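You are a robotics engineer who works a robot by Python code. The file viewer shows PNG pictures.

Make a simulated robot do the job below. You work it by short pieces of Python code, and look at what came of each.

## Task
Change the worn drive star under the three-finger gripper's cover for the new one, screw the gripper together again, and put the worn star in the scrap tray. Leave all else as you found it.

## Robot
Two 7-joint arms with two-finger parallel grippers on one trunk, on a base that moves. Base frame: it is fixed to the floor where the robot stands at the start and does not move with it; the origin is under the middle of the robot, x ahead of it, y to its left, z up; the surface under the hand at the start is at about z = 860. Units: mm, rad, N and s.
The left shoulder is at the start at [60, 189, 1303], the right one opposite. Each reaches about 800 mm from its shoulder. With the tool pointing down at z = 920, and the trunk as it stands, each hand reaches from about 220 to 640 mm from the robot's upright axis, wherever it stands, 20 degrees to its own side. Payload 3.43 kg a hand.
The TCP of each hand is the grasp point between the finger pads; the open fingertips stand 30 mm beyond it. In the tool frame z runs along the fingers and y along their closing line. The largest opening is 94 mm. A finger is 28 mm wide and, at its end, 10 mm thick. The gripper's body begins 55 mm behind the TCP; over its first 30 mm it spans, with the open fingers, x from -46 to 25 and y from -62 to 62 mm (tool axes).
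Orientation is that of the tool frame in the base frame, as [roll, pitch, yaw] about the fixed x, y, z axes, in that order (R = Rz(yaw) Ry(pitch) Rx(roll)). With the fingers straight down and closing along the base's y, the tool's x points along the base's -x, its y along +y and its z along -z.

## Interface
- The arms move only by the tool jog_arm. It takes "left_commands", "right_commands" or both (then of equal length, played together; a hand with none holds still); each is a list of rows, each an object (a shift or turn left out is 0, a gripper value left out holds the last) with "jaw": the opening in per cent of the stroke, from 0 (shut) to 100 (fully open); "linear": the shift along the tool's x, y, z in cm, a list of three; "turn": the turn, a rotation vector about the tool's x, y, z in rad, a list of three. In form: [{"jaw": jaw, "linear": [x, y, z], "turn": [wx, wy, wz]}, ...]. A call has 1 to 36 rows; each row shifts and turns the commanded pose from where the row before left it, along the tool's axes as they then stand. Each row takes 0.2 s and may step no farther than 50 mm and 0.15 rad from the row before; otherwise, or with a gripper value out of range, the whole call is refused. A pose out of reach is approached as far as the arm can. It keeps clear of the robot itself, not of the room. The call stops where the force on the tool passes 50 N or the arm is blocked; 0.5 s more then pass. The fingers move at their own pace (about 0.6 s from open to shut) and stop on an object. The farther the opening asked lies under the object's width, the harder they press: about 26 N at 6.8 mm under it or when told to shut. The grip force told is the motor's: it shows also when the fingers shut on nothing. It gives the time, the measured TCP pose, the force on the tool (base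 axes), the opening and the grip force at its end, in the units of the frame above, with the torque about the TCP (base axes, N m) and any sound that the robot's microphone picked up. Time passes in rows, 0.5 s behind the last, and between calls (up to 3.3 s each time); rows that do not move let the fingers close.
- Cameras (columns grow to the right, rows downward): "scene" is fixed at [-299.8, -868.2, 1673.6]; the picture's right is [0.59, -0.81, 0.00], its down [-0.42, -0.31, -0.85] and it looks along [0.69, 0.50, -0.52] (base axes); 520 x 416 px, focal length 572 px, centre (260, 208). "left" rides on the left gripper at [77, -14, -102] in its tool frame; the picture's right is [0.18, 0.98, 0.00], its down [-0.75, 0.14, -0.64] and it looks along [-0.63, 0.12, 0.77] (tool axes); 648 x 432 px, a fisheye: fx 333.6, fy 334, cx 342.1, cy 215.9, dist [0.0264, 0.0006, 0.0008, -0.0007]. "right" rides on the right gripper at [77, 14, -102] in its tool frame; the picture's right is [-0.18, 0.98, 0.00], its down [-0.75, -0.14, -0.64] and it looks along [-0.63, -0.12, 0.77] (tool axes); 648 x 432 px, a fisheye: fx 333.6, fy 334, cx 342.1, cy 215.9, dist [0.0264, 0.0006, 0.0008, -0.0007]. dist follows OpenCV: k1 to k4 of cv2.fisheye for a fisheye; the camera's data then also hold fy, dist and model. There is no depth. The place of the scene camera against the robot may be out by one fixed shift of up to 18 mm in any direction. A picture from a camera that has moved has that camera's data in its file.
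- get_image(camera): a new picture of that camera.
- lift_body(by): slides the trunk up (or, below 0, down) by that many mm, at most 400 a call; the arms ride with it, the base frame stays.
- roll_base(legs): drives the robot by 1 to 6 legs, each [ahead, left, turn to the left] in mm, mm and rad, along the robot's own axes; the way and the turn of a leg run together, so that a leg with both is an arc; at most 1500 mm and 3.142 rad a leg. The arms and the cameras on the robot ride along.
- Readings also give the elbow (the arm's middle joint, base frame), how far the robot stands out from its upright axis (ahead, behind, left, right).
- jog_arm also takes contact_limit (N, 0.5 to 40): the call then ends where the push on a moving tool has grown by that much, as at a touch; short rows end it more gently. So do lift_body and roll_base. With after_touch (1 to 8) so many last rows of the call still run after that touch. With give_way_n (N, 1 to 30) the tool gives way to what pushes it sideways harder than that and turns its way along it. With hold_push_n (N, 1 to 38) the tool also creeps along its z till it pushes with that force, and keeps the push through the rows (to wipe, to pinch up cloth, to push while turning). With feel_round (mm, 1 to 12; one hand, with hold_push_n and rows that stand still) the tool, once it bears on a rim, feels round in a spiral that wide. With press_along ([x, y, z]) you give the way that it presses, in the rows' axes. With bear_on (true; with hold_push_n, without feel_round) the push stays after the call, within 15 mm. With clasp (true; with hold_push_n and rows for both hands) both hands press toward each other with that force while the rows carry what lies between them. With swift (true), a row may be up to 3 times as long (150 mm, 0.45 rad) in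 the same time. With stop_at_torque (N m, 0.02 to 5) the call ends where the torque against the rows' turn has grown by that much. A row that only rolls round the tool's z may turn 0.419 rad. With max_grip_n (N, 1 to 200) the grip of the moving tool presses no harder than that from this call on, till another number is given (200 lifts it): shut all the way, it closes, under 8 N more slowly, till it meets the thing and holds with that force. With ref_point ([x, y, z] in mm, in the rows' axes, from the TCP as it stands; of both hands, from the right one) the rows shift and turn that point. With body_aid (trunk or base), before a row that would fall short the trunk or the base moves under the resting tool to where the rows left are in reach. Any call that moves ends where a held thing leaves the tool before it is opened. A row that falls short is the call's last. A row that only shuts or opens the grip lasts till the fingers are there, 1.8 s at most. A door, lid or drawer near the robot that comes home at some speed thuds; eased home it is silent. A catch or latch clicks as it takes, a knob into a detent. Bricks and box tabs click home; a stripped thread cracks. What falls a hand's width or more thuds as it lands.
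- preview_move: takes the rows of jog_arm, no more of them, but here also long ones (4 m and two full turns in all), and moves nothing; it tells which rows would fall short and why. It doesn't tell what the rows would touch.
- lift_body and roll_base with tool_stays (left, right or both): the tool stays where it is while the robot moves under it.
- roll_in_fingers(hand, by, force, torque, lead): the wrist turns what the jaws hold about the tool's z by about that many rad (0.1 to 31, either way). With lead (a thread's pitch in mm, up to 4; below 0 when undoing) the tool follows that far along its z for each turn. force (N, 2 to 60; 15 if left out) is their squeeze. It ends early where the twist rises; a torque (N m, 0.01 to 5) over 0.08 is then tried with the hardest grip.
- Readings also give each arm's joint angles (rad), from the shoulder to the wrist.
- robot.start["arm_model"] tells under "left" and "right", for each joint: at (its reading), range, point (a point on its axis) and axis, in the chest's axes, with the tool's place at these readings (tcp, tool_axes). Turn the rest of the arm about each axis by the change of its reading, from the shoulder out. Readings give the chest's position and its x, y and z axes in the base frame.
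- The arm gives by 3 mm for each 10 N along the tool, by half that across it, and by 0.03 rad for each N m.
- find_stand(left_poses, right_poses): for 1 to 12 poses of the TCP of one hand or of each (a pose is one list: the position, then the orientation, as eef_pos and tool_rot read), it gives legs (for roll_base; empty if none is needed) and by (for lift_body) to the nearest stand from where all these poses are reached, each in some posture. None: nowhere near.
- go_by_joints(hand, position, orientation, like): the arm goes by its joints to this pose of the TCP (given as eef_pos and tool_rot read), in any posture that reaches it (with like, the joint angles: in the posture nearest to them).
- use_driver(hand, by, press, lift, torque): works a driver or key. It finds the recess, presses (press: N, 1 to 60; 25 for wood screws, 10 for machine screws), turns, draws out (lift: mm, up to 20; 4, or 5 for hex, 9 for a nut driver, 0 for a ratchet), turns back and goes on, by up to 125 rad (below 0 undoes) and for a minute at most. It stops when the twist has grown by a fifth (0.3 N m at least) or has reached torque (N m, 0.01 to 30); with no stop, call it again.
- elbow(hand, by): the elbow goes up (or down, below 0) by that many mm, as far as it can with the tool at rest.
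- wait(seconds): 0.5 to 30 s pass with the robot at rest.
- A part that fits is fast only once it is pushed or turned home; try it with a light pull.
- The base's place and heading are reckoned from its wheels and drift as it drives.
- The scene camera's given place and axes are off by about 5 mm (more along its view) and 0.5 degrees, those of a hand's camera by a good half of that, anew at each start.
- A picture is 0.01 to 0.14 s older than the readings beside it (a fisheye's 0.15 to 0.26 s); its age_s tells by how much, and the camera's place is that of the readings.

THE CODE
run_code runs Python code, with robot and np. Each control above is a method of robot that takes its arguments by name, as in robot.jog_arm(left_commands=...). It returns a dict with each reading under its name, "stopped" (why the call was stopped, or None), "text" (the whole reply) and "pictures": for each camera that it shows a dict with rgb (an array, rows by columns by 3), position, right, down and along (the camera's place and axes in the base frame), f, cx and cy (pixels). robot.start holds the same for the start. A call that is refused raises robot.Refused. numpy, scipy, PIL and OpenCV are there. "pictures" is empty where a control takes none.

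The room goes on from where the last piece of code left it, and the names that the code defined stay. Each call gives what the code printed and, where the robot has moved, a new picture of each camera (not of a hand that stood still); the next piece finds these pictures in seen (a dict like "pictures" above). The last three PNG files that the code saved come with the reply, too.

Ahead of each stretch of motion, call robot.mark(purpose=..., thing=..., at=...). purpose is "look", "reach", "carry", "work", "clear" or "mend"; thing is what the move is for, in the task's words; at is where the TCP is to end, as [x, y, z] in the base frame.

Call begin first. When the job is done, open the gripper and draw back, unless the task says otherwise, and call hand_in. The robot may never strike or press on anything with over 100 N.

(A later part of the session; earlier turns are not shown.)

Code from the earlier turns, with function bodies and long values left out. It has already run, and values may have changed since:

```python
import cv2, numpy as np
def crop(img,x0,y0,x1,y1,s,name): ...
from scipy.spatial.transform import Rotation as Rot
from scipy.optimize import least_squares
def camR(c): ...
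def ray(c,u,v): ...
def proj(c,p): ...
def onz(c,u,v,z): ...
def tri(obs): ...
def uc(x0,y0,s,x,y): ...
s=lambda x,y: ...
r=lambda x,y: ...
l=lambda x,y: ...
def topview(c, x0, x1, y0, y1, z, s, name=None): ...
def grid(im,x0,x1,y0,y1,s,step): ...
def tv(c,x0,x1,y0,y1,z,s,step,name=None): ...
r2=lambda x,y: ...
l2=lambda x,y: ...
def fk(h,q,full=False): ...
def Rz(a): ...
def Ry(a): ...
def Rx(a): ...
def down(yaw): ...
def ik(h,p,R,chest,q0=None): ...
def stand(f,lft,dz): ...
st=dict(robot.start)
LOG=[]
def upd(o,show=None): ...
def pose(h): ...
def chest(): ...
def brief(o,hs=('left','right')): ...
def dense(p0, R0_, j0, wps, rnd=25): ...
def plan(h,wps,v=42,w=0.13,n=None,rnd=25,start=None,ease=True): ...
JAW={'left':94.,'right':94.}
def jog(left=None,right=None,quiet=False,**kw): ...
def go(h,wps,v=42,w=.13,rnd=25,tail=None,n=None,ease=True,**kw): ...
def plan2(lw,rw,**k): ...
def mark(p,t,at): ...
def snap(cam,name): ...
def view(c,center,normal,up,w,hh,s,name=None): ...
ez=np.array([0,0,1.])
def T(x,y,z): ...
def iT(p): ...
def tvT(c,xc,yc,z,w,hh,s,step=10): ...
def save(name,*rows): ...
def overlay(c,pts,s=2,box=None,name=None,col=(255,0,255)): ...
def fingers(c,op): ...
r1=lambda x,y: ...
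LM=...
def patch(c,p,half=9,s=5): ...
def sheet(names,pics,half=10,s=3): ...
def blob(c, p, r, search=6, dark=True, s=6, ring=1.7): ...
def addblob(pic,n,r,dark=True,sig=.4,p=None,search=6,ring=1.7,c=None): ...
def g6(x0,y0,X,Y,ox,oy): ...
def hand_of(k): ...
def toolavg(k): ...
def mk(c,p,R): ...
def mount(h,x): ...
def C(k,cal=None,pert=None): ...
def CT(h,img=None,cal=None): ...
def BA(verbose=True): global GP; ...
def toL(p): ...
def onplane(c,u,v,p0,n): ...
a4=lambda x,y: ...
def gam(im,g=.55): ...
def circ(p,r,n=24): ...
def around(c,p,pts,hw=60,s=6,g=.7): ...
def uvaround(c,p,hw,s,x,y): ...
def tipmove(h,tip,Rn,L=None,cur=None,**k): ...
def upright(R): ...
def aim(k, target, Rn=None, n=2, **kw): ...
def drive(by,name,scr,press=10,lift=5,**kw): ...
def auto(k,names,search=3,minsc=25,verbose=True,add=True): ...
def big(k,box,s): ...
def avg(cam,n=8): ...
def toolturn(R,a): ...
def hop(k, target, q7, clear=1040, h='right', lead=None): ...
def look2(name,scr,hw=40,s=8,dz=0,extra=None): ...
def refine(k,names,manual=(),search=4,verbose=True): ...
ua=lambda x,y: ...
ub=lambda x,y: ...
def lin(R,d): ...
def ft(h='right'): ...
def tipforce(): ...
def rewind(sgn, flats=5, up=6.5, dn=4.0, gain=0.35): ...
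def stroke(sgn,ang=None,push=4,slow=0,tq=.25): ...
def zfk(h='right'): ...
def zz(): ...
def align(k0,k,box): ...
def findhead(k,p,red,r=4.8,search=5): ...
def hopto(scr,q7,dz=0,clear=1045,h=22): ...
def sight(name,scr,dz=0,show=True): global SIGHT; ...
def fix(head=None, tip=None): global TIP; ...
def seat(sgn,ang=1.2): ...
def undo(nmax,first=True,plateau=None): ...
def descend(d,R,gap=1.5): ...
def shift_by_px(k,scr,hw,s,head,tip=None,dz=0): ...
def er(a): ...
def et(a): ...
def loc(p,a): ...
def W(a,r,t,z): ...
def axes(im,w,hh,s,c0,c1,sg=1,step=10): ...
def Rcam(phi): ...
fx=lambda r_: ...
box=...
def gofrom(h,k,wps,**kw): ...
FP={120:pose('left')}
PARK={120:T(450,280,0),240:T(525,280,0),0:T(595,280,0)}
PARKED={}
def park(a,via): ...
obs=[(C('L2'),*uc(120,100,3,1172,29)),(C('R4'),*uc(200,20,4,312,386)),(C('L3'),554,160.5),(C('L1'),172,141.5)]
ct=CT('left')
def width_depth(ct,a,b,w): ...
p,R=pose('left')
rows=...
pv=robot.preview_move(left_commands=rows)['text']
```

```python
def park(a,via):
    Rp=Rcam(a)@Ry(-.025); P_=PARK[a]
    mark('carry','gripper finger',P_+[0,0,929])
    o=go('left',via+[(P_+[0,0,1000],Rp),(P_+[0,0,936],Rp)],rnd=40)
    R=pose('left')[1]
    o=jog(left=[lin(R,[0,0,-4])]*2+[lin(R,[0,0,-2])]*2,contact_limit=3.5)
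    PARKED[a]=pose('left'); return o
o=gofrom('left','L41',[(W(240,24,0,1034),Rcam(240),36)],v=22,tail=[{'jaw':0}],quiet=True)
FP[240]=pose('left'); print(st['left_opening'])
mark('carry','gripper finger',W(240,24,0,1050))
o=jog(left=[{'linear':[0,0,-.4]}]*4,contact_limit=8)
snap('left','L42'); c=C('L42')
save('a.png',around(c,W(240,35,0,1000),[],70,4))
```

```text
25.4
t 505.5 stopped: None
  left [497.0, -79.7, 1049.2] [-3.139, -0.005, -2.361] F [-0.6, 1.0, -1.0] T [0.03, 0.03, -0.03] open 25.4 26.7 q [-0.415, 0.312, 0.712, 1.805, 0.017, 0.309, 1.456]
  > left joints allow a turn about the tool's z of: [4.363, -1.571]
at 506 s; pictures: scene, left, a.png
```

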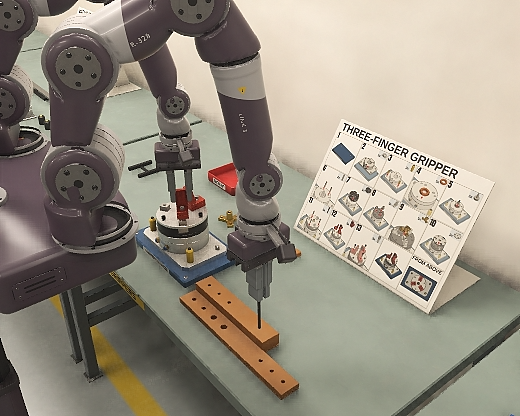

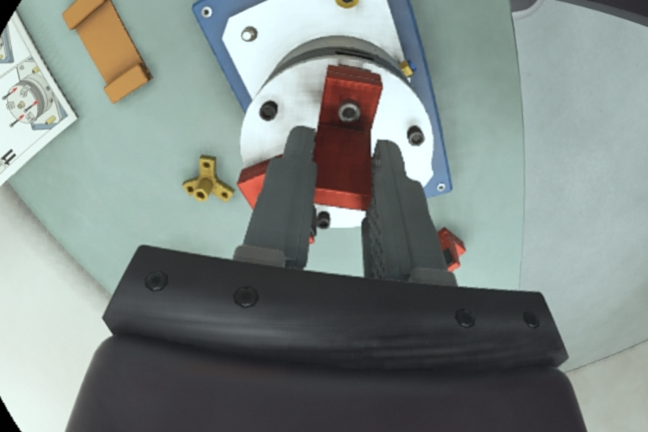

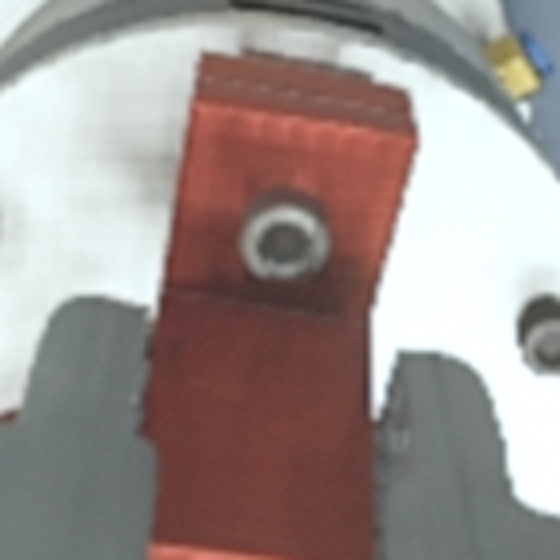

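```python
o=park(240,[(T(484,56,1078),None),(T(484,150,1078),None)])
p,R=pose('left')
if o['stopped']:
    mark('clear','gripper finger',p+[0,0,45])
    o=jog(left=[{'jaw':42}],quiet=True); snap('left','L43')
    rows=plan('left',[(p+[0,0,50],R),(T(535,190,1085),Rcam(205)),(W(0,25,0,1095),Rcam(180)),(W(0,25,0,1075),Rcam(180))],rnd=40,w=.14)+[{}]
    mark('reach','gripper finger',W(0,24,0,1034))
    o=jog(left=rows); snap('left','L44')
    refine('L44',['B2','B3','B4','nutR','nutL','startop']); c=C('L44')
    save('a.png',[around(c,W(0,0,0,980),[box(0,16.5,24.5,12.5,1027.5)]+fingers(c,40),110,4),np.pad(big('L43',(270,50,430,210),3),((0,400),(0,0),(0,0)))])
```

```text
t 508.0 stopped: None
  left [579.0, 132.3, 936.4] [3.139, 0.029, -2.365] F [-0.7, 0.8, -0.6] T [-0.01, 0.02, -0.02] open 25.4 26.7 q [0.279, 0.628, 0.848, 1.543, -0.208, 0.105, 0.983]
  > left joints allow a turn about the tool's z of: [6.283, -2.094]
t 509.6 stopped: stopped in row 4 (left hand): the force on the tool changed by as much as was asked; the commanded pose now lies on the row's line, as far along as the tool got
  left [582.1, 131.5, 925.3] [3.139, 0.029, -2.365] F [-0.9, 0.0, 0.4] T [-0.01, -0.01, 0.0] open 25.4 25.6 q [0.284, 0.667, 0.855, 1.504, -0.218, 0.098, 0.988]
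  > left joints allow a turn about the tool's z of: [6.283, -2.094]
  > stopped in row 4 (left hand): the force on the tool changed by as much as was asked; the commanded pose now lies on the row's line, as far along as the tool got
t 513.5 stopped: None
  left [538.7, -66.9, 1073.9] [-3.14, -0.003, 2.869] F [0.1, 0.5, 0.2] T [0.0, -0.01, -0.01] open 39.0 0.0 q [-0.316, 0.333, 0.614, 1.772, 0.007, 0.421, 0.314]
  > left joints allow a turn about the tool's z of: [3.316, -2.618]
L44 B3 [-1.52  0.63] 40 True; L44 B4 [0.62 1.21] 36 True; L44 nutL [-0.47  2.47] 71 True; L44 startop [ 0.16 -0.1 ] 83 True; 
L44 pert [ 0.24 -0.81 -0.5 ] [-1.16 -0.14  3.26] res [[0.0, 0.8], [0.0, -0.5], [-1.5, -0.1], [0.6, -0.1]]
at 514 s; pictures: scene, left, a.png
```

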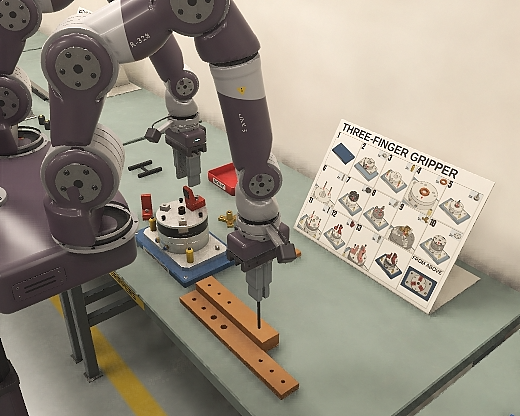

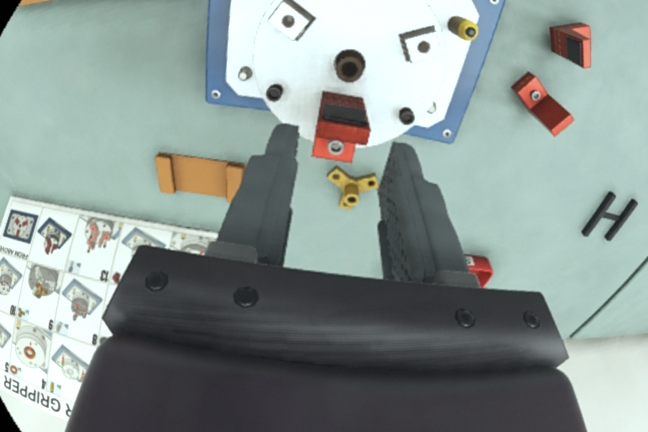

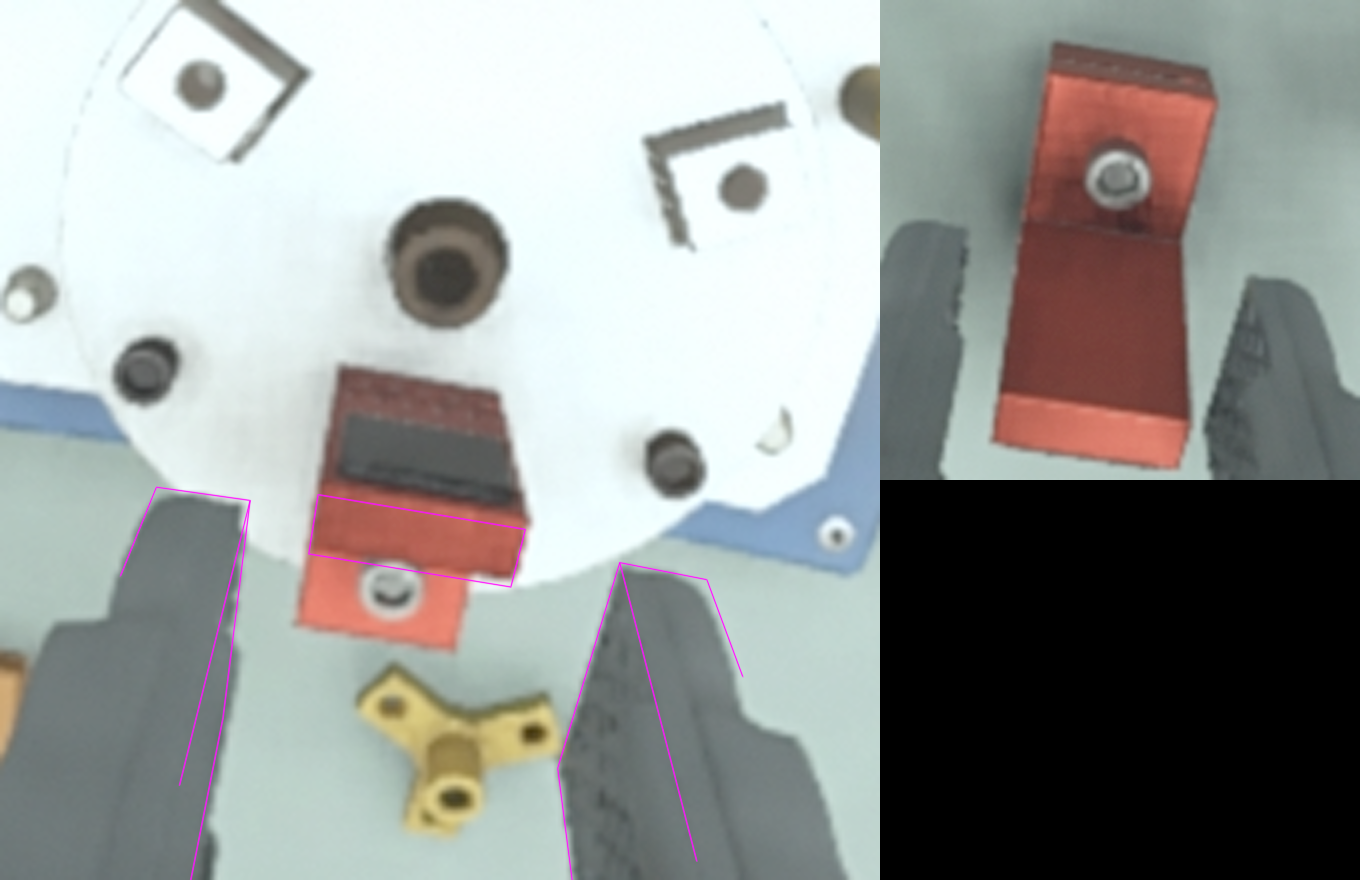

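```python
o=gofrom('left','L44',[(W(0,24,0,1034),Rcam(180),36)],v=22,tail=[{'jaw':0}],quiet=True)
FP[0]=pose('left'); print(st['left_opening'])
mark('carry','gripper finger',W(0,24,0,1050))
o=jog(left=[{'linear':[0,0,-.4]}]*4,contact_limit=8)
snap('left','L45')
if o['stopped'] is None:
    Rp=Rcam(225)@Ry(.025); P_=PARK[0]
    mark('carry','gripper finger',P_+[0,0,927])
    o=go('left',[(T(550,110,1062),None),(P_+[0,0,1010],Rp),(P_+[0,0,936],Rp)],rnd=40,v=36)
    R=pose('left')[1]
    o=jog(left=[lin(R,[0,0,-4])]*2+[lin(R,[0,0,-2])]*3,contact_limit=3.5); PARKED[0]=pose('left')
    snap('left','L46')
    save('a.png',[big('L45',(270,50,430,210),3),big('L46',(270,50,430,210),3)])
```

```text
25.2
t 516.9 stopped: None
  left [538.0, -68.2, 1051.1] [-3.141, 0.003, 2.873] F [-0.2, -0.2, -1.0] T [-0.01, 0.02, 0.0] open 25.1 25.8 q [-0.319, 0.386, 0.644, 1.749, -0.002, 0.36, 0.33]
  > left joints allow a turn about the tool's z of: [3.316, -2.618]
t 520.4 stopped: None
  left [648.0, 114.1, 937.2] [3.141, -0.027, -2.624] F [0.0, 0.2, -0.2] T [0.02, -0.01, -0.03] open 25.1 25.9 q [0.255, 0.845, 0.609, 1.368, 0.04, 0.344, 0.501]
  > left joints allow a turn about the tool's z of: [3.491, -2.443]
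t 521.9 stopped: stopped in row 5 (left hand): the force on the tool changed by as much as was asked; the commanded pose now lies on the row's line, as far along as the tool got
  left [647.7, 112.1, 924.7] [3.141, -0.027, -2.624] F [1.2, -1.3, -0.3] T [-0.02, 0.02, -0.04] open 25.1 26.5 q [0.251, 0.878, 0.611, 1.346, 0.042, 0.332, 0.503]
  > left joints allow a turn about the tool's z of: [3.491, -2.443]
  > stopped in row 5 (left hand): the force on the tool changed by as much as was asked; the commanded pose now lies on the row's line, as far along as the tool got
at 522 s; pictures: scene, left, a.png
```

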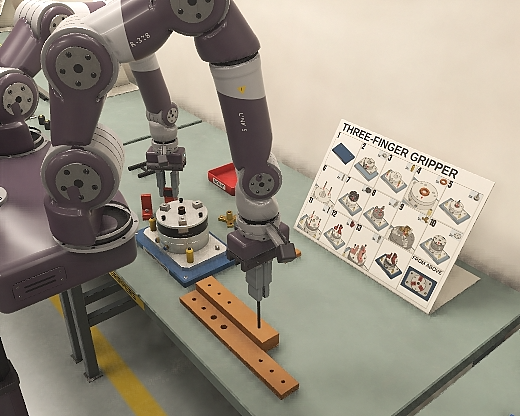

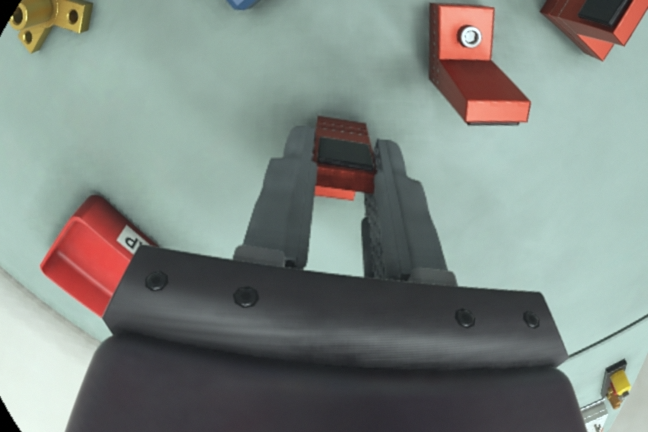

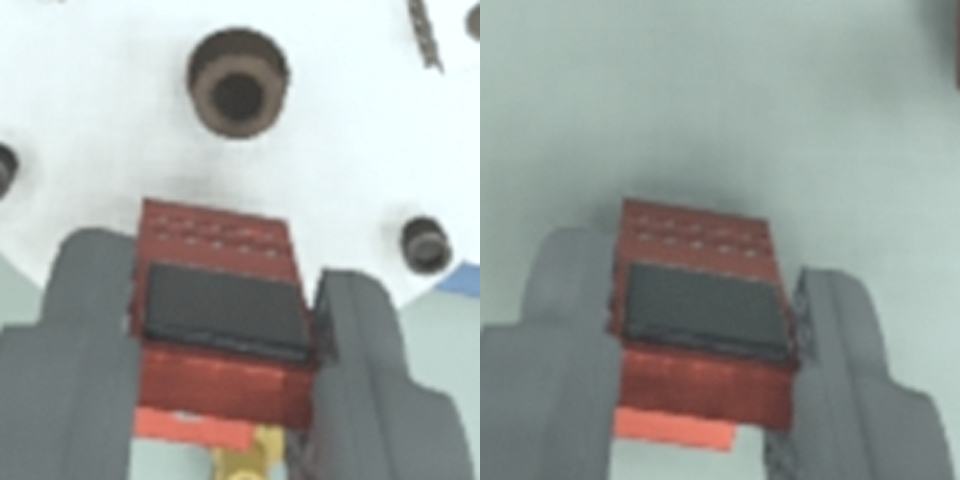

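```python
p,R=pose('left')
mark('clear','gripper finger',p+[0,0,45])
o=jog(left=[{'jaw':42}],quiet=True)
def at(n,z): return np.r_[LM[n][:2],z]
rows=plan('left',[(p+[0,0,60],R),(T(570,210,1040),Rcam(195),30),(at('cL',1042),Rcam(180),24),(at('cL',1022),Rcam(180),22)],rnd=35,w=.14)+[{}]
mark('reach','cover screw',at('cL',1000))
o=jog(left=rows); snap('left','L47')
def sightL(k,n,ztop,show=True,hw=50,s=6,mid=4.0):
    q,sc=findhead(k,at(n,ztop-mid),False); c=C(k); p,R=c['tool']; top=np.r_[q[:2],ztop]
    print('head vs map',iT(q-LM[n])[:2],'in tool',R.T@(top-p),'score',round(float(sc)),'lean',iT(R[:,2])[:2]*1000)
    if show: save('a.png',around(c,top,[circ(top,4.7),circ(top-[0,0,5.5],4.7)]+fingers(c,st['left_opening']),hw,s))
    return top
top=sightL('L47','cL',976.8)
```

```text
t 525.8 stopped: None
  left [548.0, -26.9, 1023.2] [3.138, -0.003, 2.875] F [-0.2, 0.0, 0.9] T [-0.05, -0.02, 0.04] open 21.9 0.1 q [-0.199, 0.429, 0.693, 1.742, -0.009, 0.278, 0.216]
  > left joints allow a turn about the tool's z of: [3.142, -2.793]
head vs map [-2.41  0.69] in tool [ 0.91 -0.81 46.02] score 62 lean [-3.41  2.94]
at 526 s; pictures: scene, left, a.png
```

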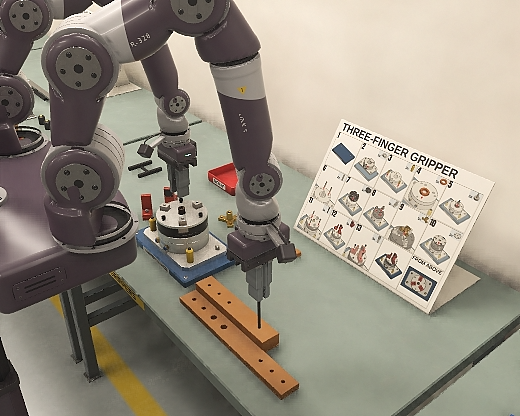

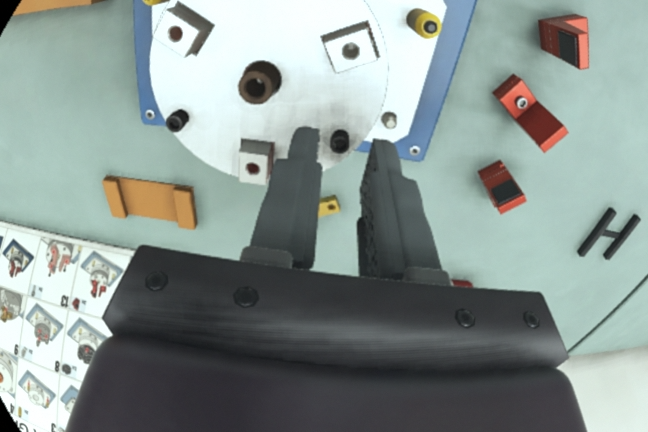

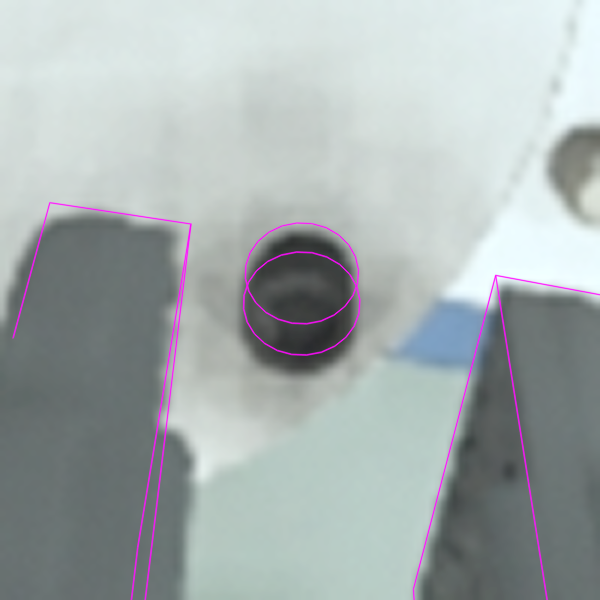

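```python
def takescrew(k,top,ztcp=1000):
    p,R=C(k)['tool']
    o=gofrom('left',k,[(np.r_[top[:2],ztcp],upright(R),18)],v=14,tail=[{'jaw':0}],quiet=True); ft('left')
    p,R=pose('left'); mark('carry','cover screw',p+[0,0,50])
    o=jog(left=[{'linear':[0,0,-.3]}]*2+[{'linear':[0,0,-.5]}]*2,contact_limit=6,quiet=True); print(o['stopped'])
    if o['stopped'] is None: o=jog(left=[{'linear':[0,0,-1.2]},{'linear':[0,0,-1.6]},{'linear':[0,0,-1.0]},{}],quiet=True); ft('left')
    return o
top=onz(C('L47'),*uvaround(C('L47'),top,50,6,300,322),976.8)
o=takescrew('L47',top)
snap('left','L48'); snap('scene','S48')
save('a.png',[gam(overlay(CT('left','L48'),[np.array([[0,0,23],[0,0,70]]),np.array([0,0,50]),np.array([0,0,60]),np.array([0,0,70])],6,(300,90,390,190))),big('S48',(160,160,210,220),10)])
```

```text
F tool [-0.97  3.27 -0.8 ] T tool [-0.07 -0.02  0.  ] q7 0.206 z 998.7 open 8.9
None
   F tool [-0.76 -0.52 -0.2 ] T tool [-0.03  0.02 -0.02] q7 0.201 z 1051.7 open 8.9
at 530 s; pictures: scene, left, a.png
```

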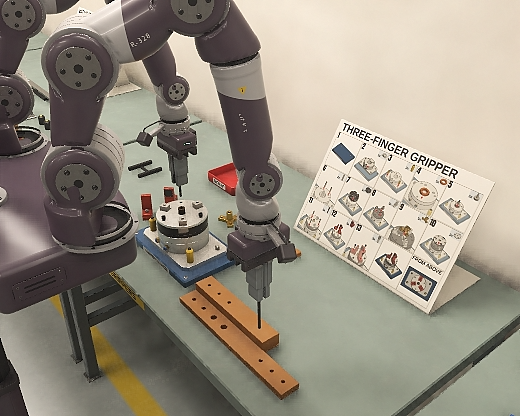

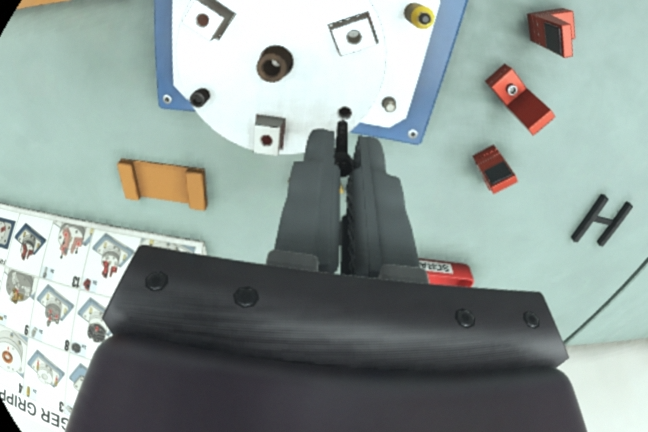

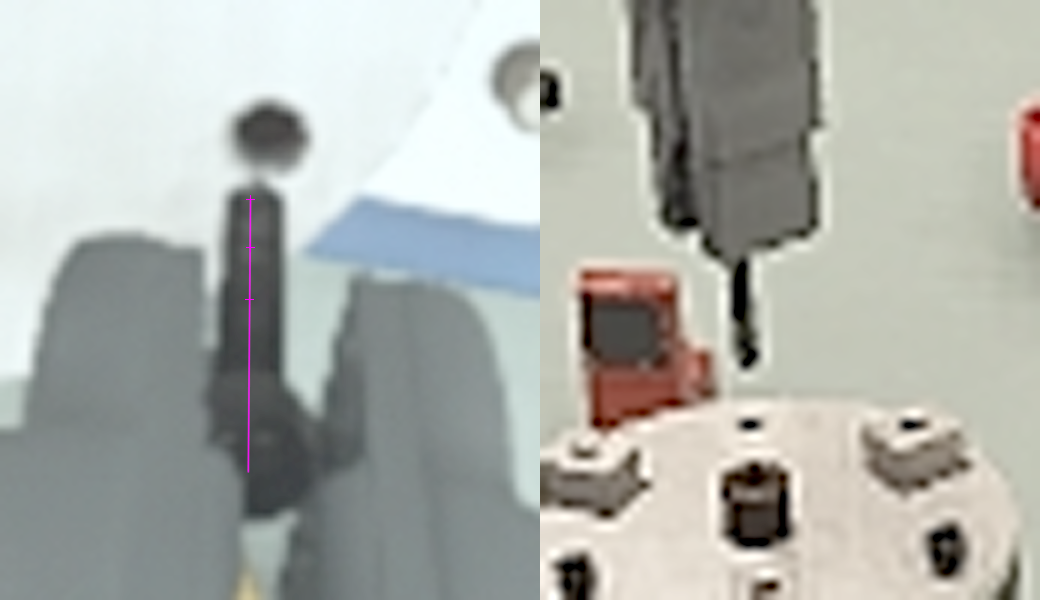

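```python
STIP=np.array([.5,.6,67.5])
def tohole(n,ztop,via,name,phi=180,gap=14):
    Rn=Rcam(phi); tgt=at(n,ztop+gap)-Rn@STIP
    mark('carry','cover screw',tgt-[0,0,gap+30])
    o=go('left',via+[(tgt+[0,0,35],Rn),(tgt,Rn)],rnd=40,tail=[{}],quiet=True)
    return sighthole(n,ztop,name)
def sighthole(n,ztop,name):
    global SIGHTL
    k='L'+name; snap('left',k); c=C(k); p,R=c['tool']
    uv,q,sc=blob(c,at(n,ztop),3.2,4,True,ring=1.5); d=q-(p+R@STIP); print('hole-tip',iT(d),'score',round(float(sc)),'vs map',iT(q-LM[n])[:2],'lean',iT(R[:,2])[:2]*1000)
    save('a.png',around(c,q,[circ(q,3.2),circ(p+R@STIP,2.5),np.array([p+R@STIP,p+R@[STIP[0],STIP[1],28]])],32,10,.6)); SIGHTL=(k,q); return d,R
d,R=tohole('tall1',891.3,[(T(525,100,1066),None),(T(475,-60,1066),None)],'49')
```

```text
hole-tip [ -1.52   0.5  -14.96] score 43 vs map [-0.16  1.33] lean [1.24 0.28]
at 533 s; pictures: scene, left, a.png
```

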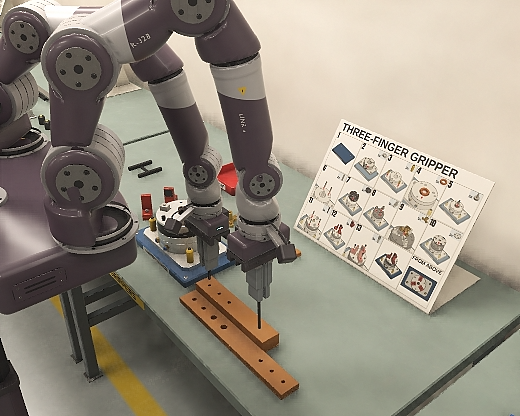

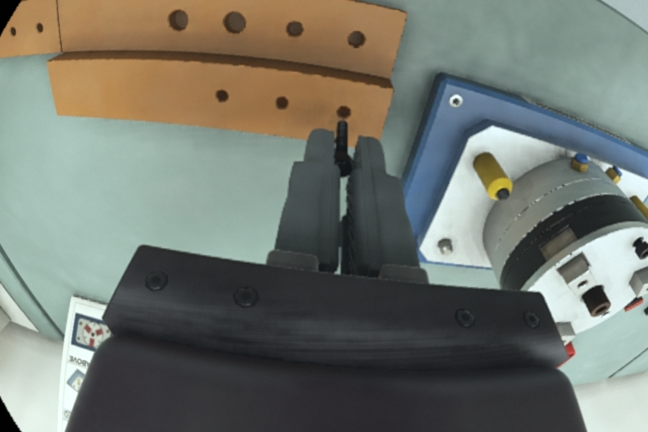

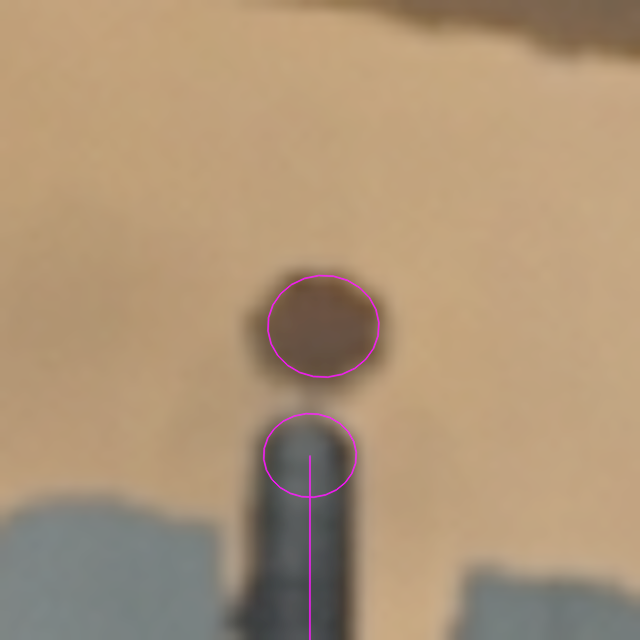

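```python
def insert(d,R,depth,fast=6):
    h=-d[2]-2
    o=jog(left=[lin(R,[d[0]*.8,d[1]*.8,-h*.6]),lin(R,[d[0]*.2,d[1]*.2,-h*.4])],quiet=True)
    n=int(np.ceil((depth+2)/5))
    o=jog(left=[lin(R,[0,0,-(depth+2)/n])]*n,contact_limit=3.5,quiet=True); print('insert:',o['stopped'] and o['stopped'][:20],'of',n); ft('left')
    return o
o=insert(d,R,33)
snap('left','L50')
```

```text
insert: stopped in row 7 (le of 7
   F tool [-0.44 -0.09 -0.5 ] T tool [ 0.02  0.   -0.01] q7 0.86 z 930.7 open 8.9
at 535 s; pictures: scene, left
```

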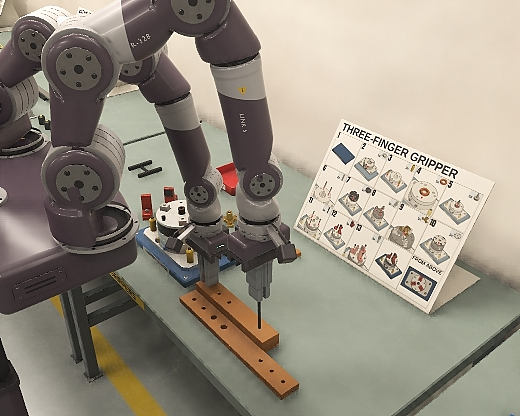

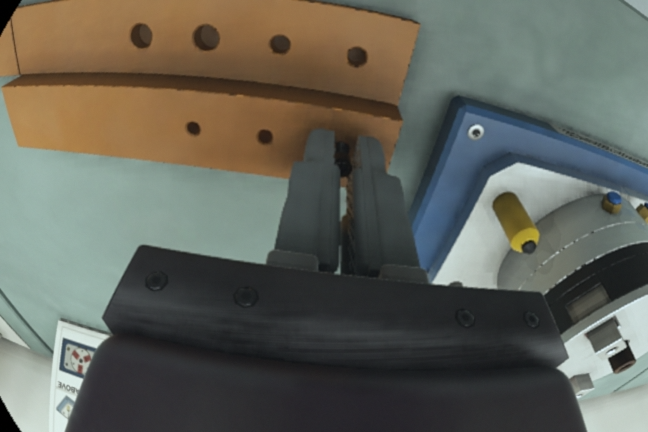

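```python
def release_and_hover(n,name,via,z=1022,jaw=22):
    p,R=pose('left'); mark('clear','cover screw',p+[0,0,25])
    rows=[{'jaw':jaw/.94}]; JAW['left']=jaw
    rows+=plan('left',[(p+[0,0,40],R)]+via+[(at(n,z+16),Rcam(180)),(at(n,z),Rcam(180))],rnd=30)+[{}]
    mark('reach','cover screw',at(n,1000))
    o=jog(left=rows,quiet=True); snap('left','L'+name)
def sightL(k,n,ztop,show=True,hw=40,s=7):
    # fit the outline of the raised head: dark mask against the model's outline
    c=C(k); p,R=c['tool']; p0=at(n,ztop); u,v=np.round(proj(c,p0)).astype(int); g=c['rgb'].astype(float).mean(2)
    S=6; H=22; sub=cv2.resize(g[v-H:v+H,u-H:u+H],None,fx=S,fy=S,interpolation=cv2.INTER_CUBIC)
    thr=(np.percentile(sub,3)+np.median(sub))/2; nl,lab=cv2.connectedComponents((sub<thr).astype(np.uint8)); m=lab==lab[H*S,H*S]
    ys,xs=np.nonzero(m); px=np.c_[u-H+(xs+.5)/S-.5,v-H+(ys+.5)/S-.5]
    cp=proj(c,circ(p0,4.55)); ax=proj(c,p0)-proj(c,p0-[0,0,5]); ax/=np.linalg.norm(ax); sd=np.array([ax[1],-ax[0]])
    da=np.percentile(px@ax,99.8)-(cp@ax).max(); ds=(np.percentile(px@sd,99.7)+np.percentile(px@sd,.3))/2-((cp@sd).max()+(cp@sd).min())/2
    top=onz(c,*(proj(c,p0)+ax*da+sd*ds),ztop)
    print('head vs map',iT(top-LM[n])[:2],'in tool',R.T@(top-p),'lean',iT(R[:,2])[:2]*1000)
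    if show: save('a.png',around(c,top,[circ(top,4.55),circ(top-[0,0,5.5],4.55)],hw,s))
    return top
sightL('L47','cL',976.8,False)
release_and_hover('cR','51',[(T(480,-70,1035),None)])
top=sightL('L51','cR',976.8)
```

```text
head vs map [-0.41  0.76] in tool [-1.1  -0.75 46.01] lean [-3.41  2.94]
head vs map [-0.88 -1.32] in tool [ 4.09  0.94 44.74] lean [0.55 0.27]
at 538 s; pictures: scene, left, a.png
```

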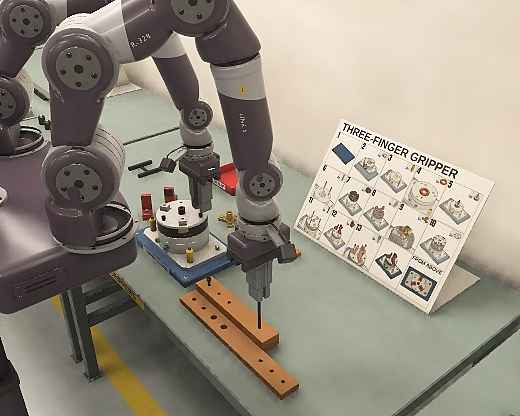

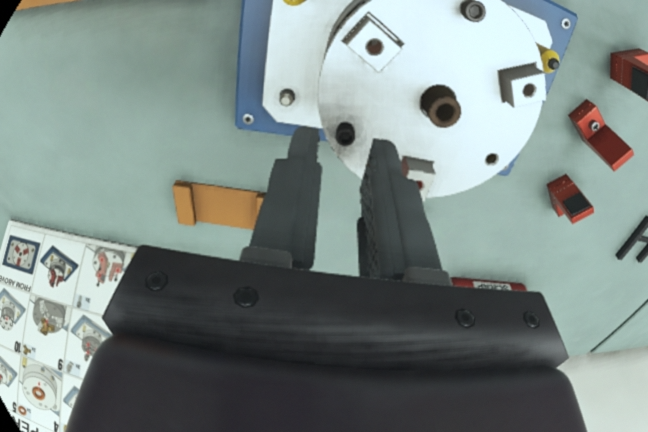

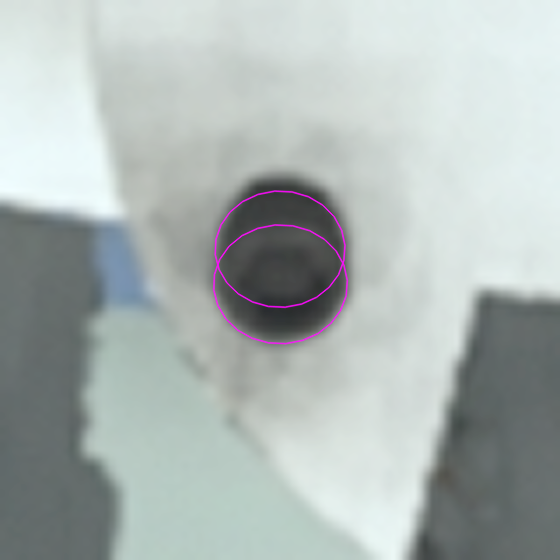

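```python
o=takescrew('L51',top)
snap('left','L52')
def showtip(k): return gam(overlay(CT('left',k),[circ(STIP,2.5),np.array([STIP,[STIP[0],STIP[1],28]])],6,(310,100,380,185)))
save('b.png',showtip('L52'))
if o['stopped'] is None:
    d,R=tohole('tall2',891.3,[(T(525,10,1060),None),(T(475,-90,1060),None)],'53')
```

```text
F tool [0.94 4.2  0.03] T tool [-0.13  0.01 -0.03] q7 0.463 z 1002.4 open 8.8
None
   F tool [-0.73 -0.01  0.2 ] T tool [-0.06 -0.   -0.  ] q7 0.445 z 1056.9 open 8.8
hole-tip [  2.96   3.76 -12.29] score 44 vs map [-1.04  1.18] lean [-4.66 -5.44]
at 543 s; pictures: scene, left, b.png, a.png
```

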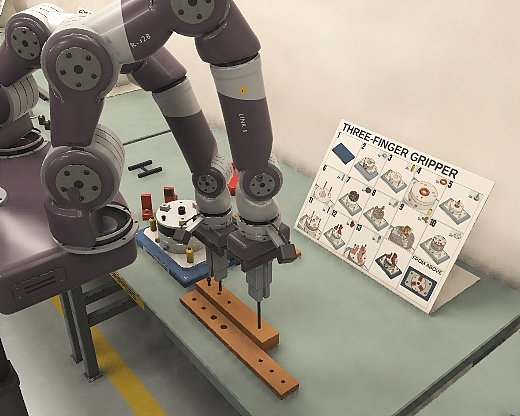

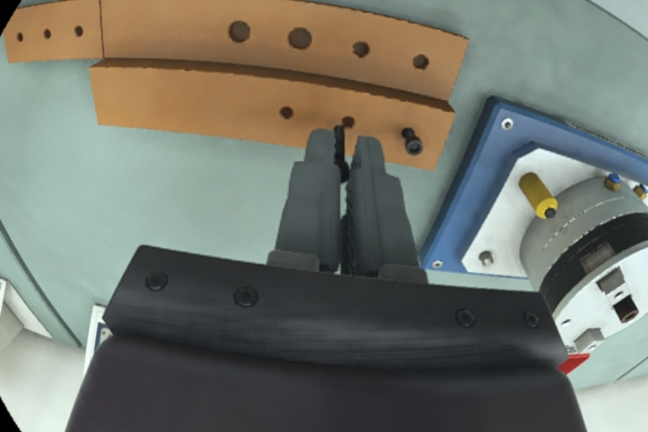

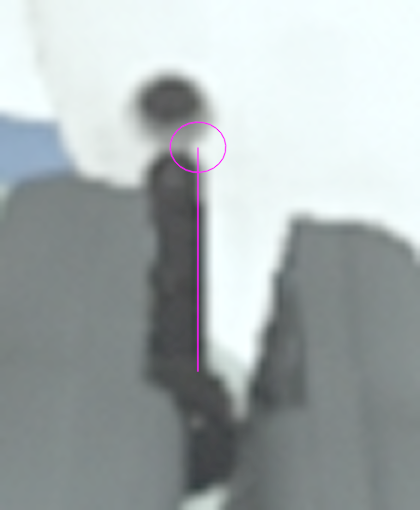

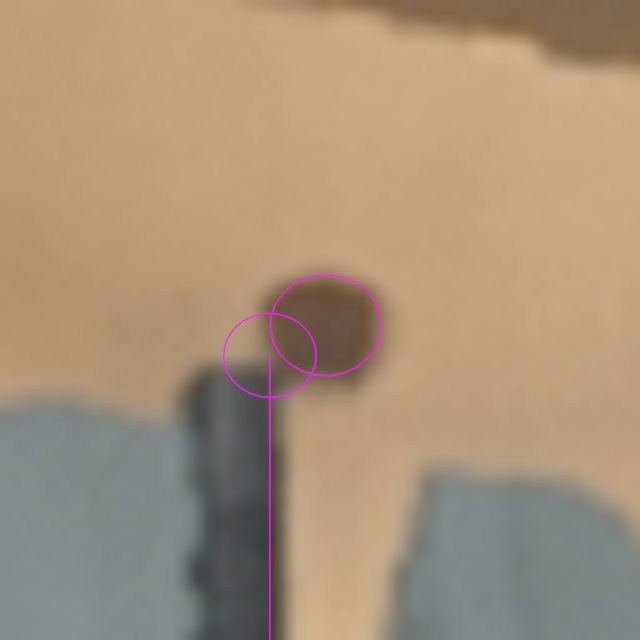

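```python
for e in LOG[-17:]:
    q=e['left_joint angles']; a,b=fk('left',q); R=Rot.from_euler('xyz',e['left_tool_rot']).as_matrix()
    print(e['t'],iT(e['left_eef_pos']),'fk',iT(Rz(-.2764)@a+[145,-40.6,1302.5]),'lean',iT(R[:,2])[:2]*1000,q,'F',e['left_contact_force'],'chest',e['chest position'])
for k in('L47','L48','L49','L51','L52','L53'): print(k,iT(C(k)['tool'][0]))
```

```text
515.6 [ 536.13   77.43 1033.  ] fk [ 535.02   78.55 1039.98] lean [ 5.  -2.6] [-0.316, 0.428, 0.663, 1.728, 0.0, 0.318, 0.326] F [0.9, -0.4, -0.4] chest [145.3, -41.0, 1297.3]
516.9 [ 536.85   76.7  1051.1 ] fk [ 535.     77.61 1057.04] lean [ 3.   -0.59] [-0.319, 0.386, 0.644, 1.749, -0.002, 0.36, 0.33] F [-0.2, -0.2, -1.0] chest [145.0, -40.8, 1297.3]
520.4 [594.65 281.62 937.2 ] fk [592.89 281.01 942.22] lean [-19.5  -18.67] [0.255, 0.845, 0.609, 1.368, 0.04, 0.344, 0.501] F [0.0, 0.2, -0.2] chest [145.6, -39.9, 1298.0]
521.9 [594.89 279.61 924.7 ] fk [592.65 279.29 931.08] lean [-19.5  -18.67] [0.251, 0.878, 0.611, 1.346, 0.042, 0.332, 0.503] F [1.2, -1.3, -0.3] chest [145.7, -39.9, 1298.0]
522.8 [594.53 279.82 925.  ] fk [593.14 279.54 931.87] lean [-19.5  -18.67] [0.251, 0.876, 0.611, 1.346, 0.04, 0.333, 0.504] F [0.7, -1.2, 0.4] chest [145.6, -39.9, 1298.0]
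525.8 [ 535.56  119.17 1023.2 ] fk [ 535.09  119.89 1029.94] lean [-3.01  3.59] [-0.199, 0.429, 0.693, 1.742, -0.009, 0.278, 0.216] F [-0.2, 0.0, 0.9] chest [144.3, -41.3, 1296.7]
527.4 [538.2  118.24 998.7 ] fk [ 537.31  118.14 1005.35] lean [3.   0.41] [-0.201, 0.499, 0.716, 1.696, 0.002, 0.223, 0.206] F [1.8, 2.9, 0.8] chest [145.6, -40.0, 1298.1]
528.6 [ 538.33  117.76 1012.7 ] fk [ 537.47  118.41 1020.27] lean [ 5.   -1.59] [-0.199, 0.457, 0.702, 1.723, 0.009, 0.251, 0.201] F [-0.1, -0.4, -0.2] chest [144.6, -41.1, 1297.8]
529.6 [ 536.35  118.56 1051.7 ] fk [ 536.79  117.71 1058.25] lean [ 3.   -1.59] [-0.201, 0.356, 0.661, 1.782, 0.009, 0.335, 0.201] F [0.6, -0.7, 0.2] chest [144.9, -41.1, 1297.8]
532.5 [ 465.28 -102.97  974.3 ] fk [ 463.7  -101.9   979.62] lean [2.  1.6] [-0.845, 0.695, 0.635, 1.484, -0.005, 0.325, 0.859] F [-0.4, -0.2, -0.5] chest [143.9, -41.1, 1297.6]
533.2 [ 462.36 -103.67  960.  ] fk [ 461.51 -102.14  966.31] lean [2.  1.6] [-0.85, 0.731, 0.642, 1.463, -0.007, 0.304, 0.866] F [-0.8, 0.2, -0.4] chest [144.0, -41.3, 1297.6]
535.3 [ 463.14 -102.73  930.7 ] fk [ 462.76 -101.42  937.29] lean [2.  1.6] [-0.846, 0.819, 0.649, 1.403, -0.005, 0.269, 0.86] F [0.4, -0.2, 0.5] chest [144.0, -41.3, 1297.5]
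537.8 [ 539.46   32.1  1021.1 ] fk [ 539.09   32.43 1029.73] lean [-0.    0.59] [-0.433, 0.504, 0.644, 1.637, 0.0, 0.353, 0.442] F [-0.4, 0.1, 0.2] chest [143.8, -41.5, 1297.6]
539.1 [ 532.18   33.31 1002.4 ] fk [ 531.6    33.25 1008.29] lean [-2.    5.59] [-0.442, 0.548, 0.67, 1.623, -0.012, 0.304, 0.463] F [0.2, 4.3, 0.0] chest [143.8, -40.4, 1297.4]
540.3 [ 534.23   33.77 1018.1 ] fk [ 532.36   34.8  1024.39] lean [-0.    4.59] [-0.436, 0.503, 0.658, 1.651, -0.005, 0.33, 0.452] F [-0.2, 1.1, -0.4] chest [145.3, -41.4, 1297.8]
541.3 [ 533.44   35.52 1056.9 ] fk [ 532.77   35.84 1061.91] lean [-0.    2.59] [-0.433, 0.407, 0.623, 1.703, -0.005, 0.408, 0.445] F [0.7, -0.2, -0.2] chest [145.2, -41.2, 1297.8]
543.5 [ 459.22 -142.48  970.4 ] fk [ 458.84 -141.36  978.09] lean [-5.   -4.59] [-0.913, 0.768, 0.585, 1.384, 0.016, 0.4, 0.906] F [0.2, -0.4, -0.4] chest [144.4, -42.9, 1298.5]
L47 [ 535.57  119.79 1022.82]
L48 [ 536.61  118.13 1052.2 ]
L49 [ 464.31 -103.07  973.76]
L51 [ 540.01   31.52 1021.54]
L52 [ 533.43   35.27 1055.99]
L53 [ 459.22 -141.98  971.09]
at 543 s; pictures: none, as the robot has not moved
```

```python
STIP=onplane(CT('left'),*uvaround(C('L53'),SIGHTL[1],32,10,236,402),np.array([0,0,71.2]),ez); print(STIP)
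o=upd(robot.wait(seconds=1.5)); print(iT(st['left_eef_pos']),st['left_joint angles'],st['left_tool_rot'])
d,R=sighthole('tall2',891.3,'54')
```

```text
[-4.32 -0.39 71.2 ]
[ 459.46 -142.21  970.4 ] [-0.911, 0.77, 0.585, 1.384, 0.016, 0.4, 0.906] [-3.137, -0.005, 2.874]
hole-tip [-1.95  4.01 -8.51] score 45 vs map [-0.92  0.68] lean [-4.79 -5.27]
at 545 s; pictures: scene, a.png
```

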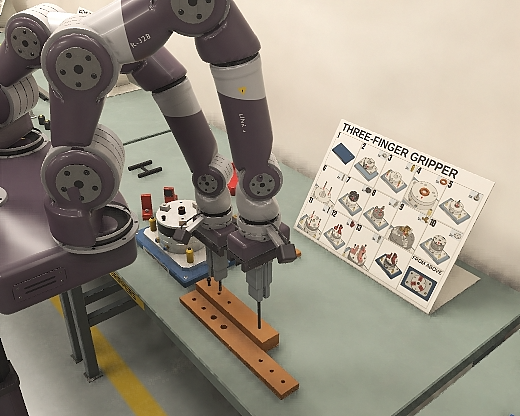

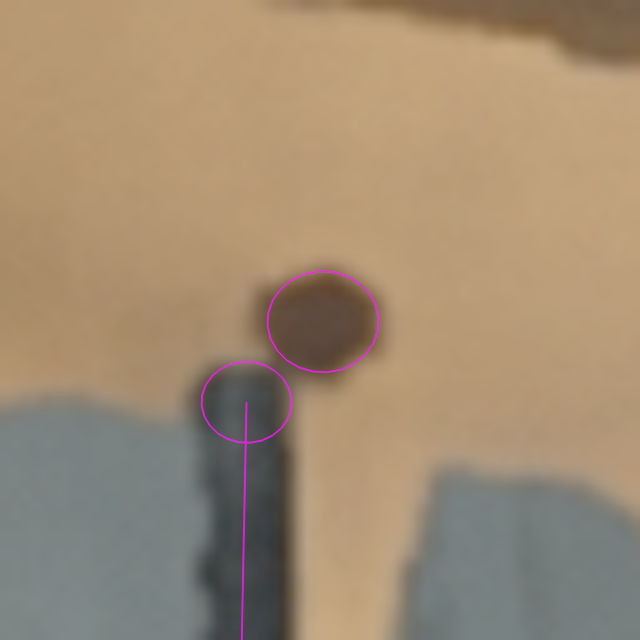

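```python
CMD={h:pose(h) for h in('left','right')}; ERR=[]
_jog0=jog
def jog(left=None,right=None,quiet=False,**kw):
    o=_jog0(left,right,quiet,**kw)
    for h,rows in(('left',left),('right',right)):
        if rows is None: continue
        if o['stopped'] or any(a in kw for a in('hold_push_n','give_way_n')): CMD[h]=pose(h); ERR.append((o['t'],h,None)); continue
        p,R=CMD[h]; rp=np.array(kw.get('ref_point',[0,0,0.]))
        for r_ in rows:
            Rn=R@Rot.from_rotvec(r_.get('turn',[0,0,0])).as_matrix(); p=p+R@rp+R@np.array(r_.get('linear',[0,0,0]),float)*10-Rn@rp; R=Rn
        CMD[h]=(p,R); pm,Rm=pose(h); e=(iT(pm-p),iT(Rot.from_matrix(Rm@R.T).as_rotvec())*1000); ERR.append((o['t'],h,e)); print('   e',h[0],e[0],np.round(e[1]))
    return o
def lower(d,R,gap=3,gain=.8):
    h=-d[2]-gap
    return jog(left=[lin(R,[d[0]*gain*.8,d[1]*gain*.8,-h*.6]),lin(R,[d[0]*gain*.2,d[1]*gain*.2,-h*.4]),{}],quiet=True)
STIP[1]-=.3
lower(d+R@[0,.3,0],R)
d,R=sighthole('tall2',891.3,'55')
```

```text
e l [ 1.87 -0.04 -0.39] [0. 0. 0.]
hole-tip [-3.5   0.68 -2.36] score 33 vs map [-1.69 -0.12] lean [-4.29 -5.06]
at 546 s; pictures: scene, left, a.png
```

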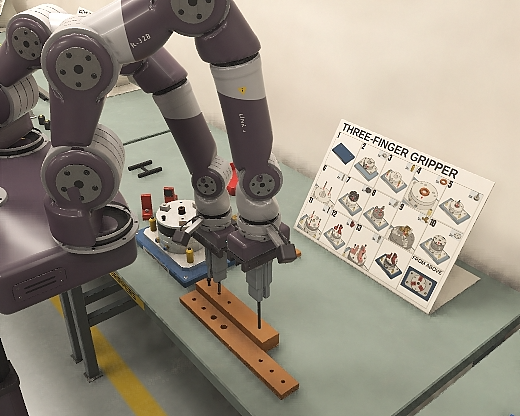

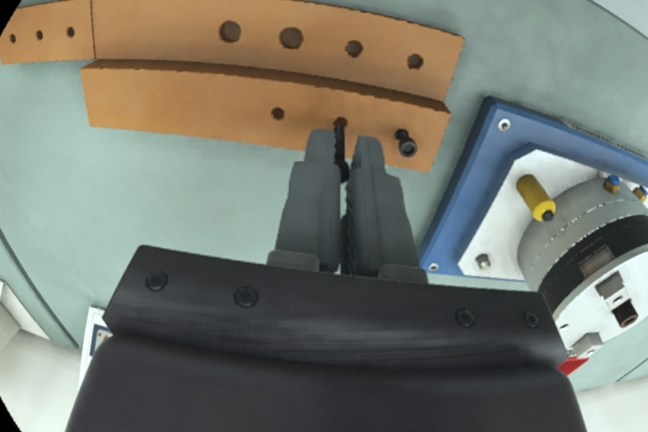

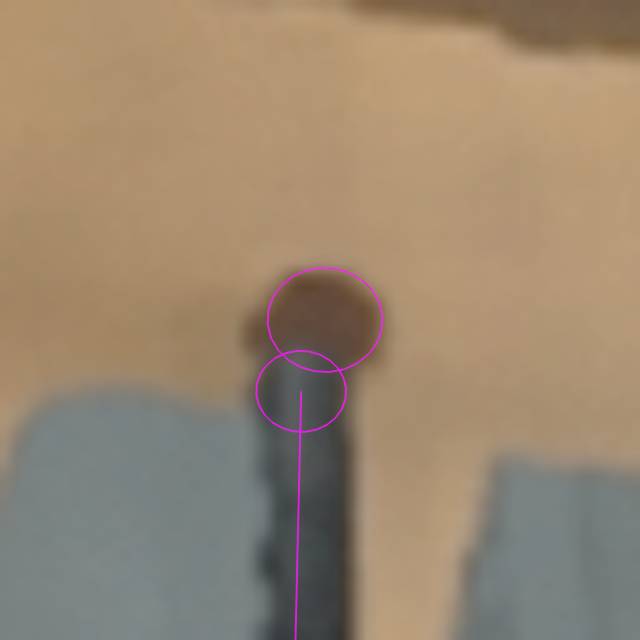

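```python
def fixL(hole=None,tip=None):
    global STIP
    k,q=SIGHTL; c=C(k); p,R=c['tool']; q2=q
    if tip is not None: STIP=onplane(CT('left'),*uvaround(c,q,32,10,*tip),np.array([0,0,STIP[2]]),ez)
    if hole is not None: q2=onz(c,*uvaround(c,q,32,10,*hole),q[2])
    d=q2-(p+R@STIP); print('STIP',STIP,'hole-tip',iT(d)); return d,R
d,R=fixL(hole=(319,326))
def push_in(d,R,depth,lim=3.5):
    h=-d[2]+depth; n=int(np.ceil(h/5))
    o=jog(left=[lin(R,[d[0],d[1],0]),{}]+[lin(R,[0,0,-h/n])]*n,contact_limit=lim,quiet=True); print('insert:',o['stopped'] and o['stopped'][:20],'of',n+2); ft('left')
    p,R=pose('left'); print('tip z',(p+R@STIP)[2]); return o
o=push_in(d,R,32)
```

```text
STIP [-4.32 -0.69 71.2 ] hole-tip [-3.07  0.45 -2.36]
insert: stopped in row 5 (le of 9
   F tool [-0.24 -0.14 -0.2 ] T tool [ 0.01  0.03 -0.  ] q7 0.904 z 961.1 open 8.8
tip z 889.8832311757488
at 547 s; pictures: scene, left
```

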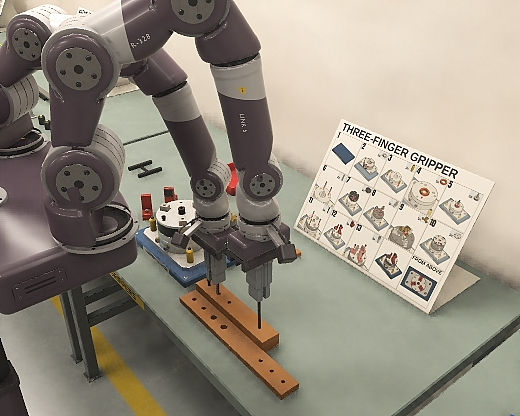

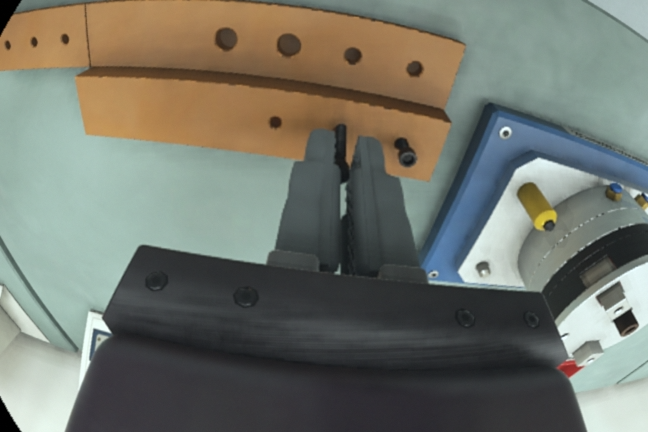

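```python
snap('left','L56'); refine('L56',['tall3','B2','B3']); c=C('L56'); p,R=c['tool']
print(iT(p+R@STIP-LM['tall2']))
save('a.png',[around(c,LM['tall2'],[circ(LM['tall2'],3.4),circ(p+R@STIP,2.5)],32,10,.6),gam(overlay(CT('left','L56'),[],7,(310,100,380,191)))[:637].repeat(1,0)[np.r_[0:637,636,636,636]],gam(overlay(CT('left','L55'),[],7,(310,100,380,191)))[np.r_[0:637,636,636,636]]])
```

```text
L56 tall3 [-0.53 -0.34] 53 True; L56 B2 [-0.89 -1.39] 41 True; L56 B3 [-1.37 -1.49] 28 True; 
L56 pert [0.33 0.43 0.96] [ 0.71 -0.38 -0.25] res [[-0.1, -0.2], [0.0, 0.5], [0.3, 0.0]]
[-1.33 -0.46 -0.76]
at 547 s; pictures: a.png
```

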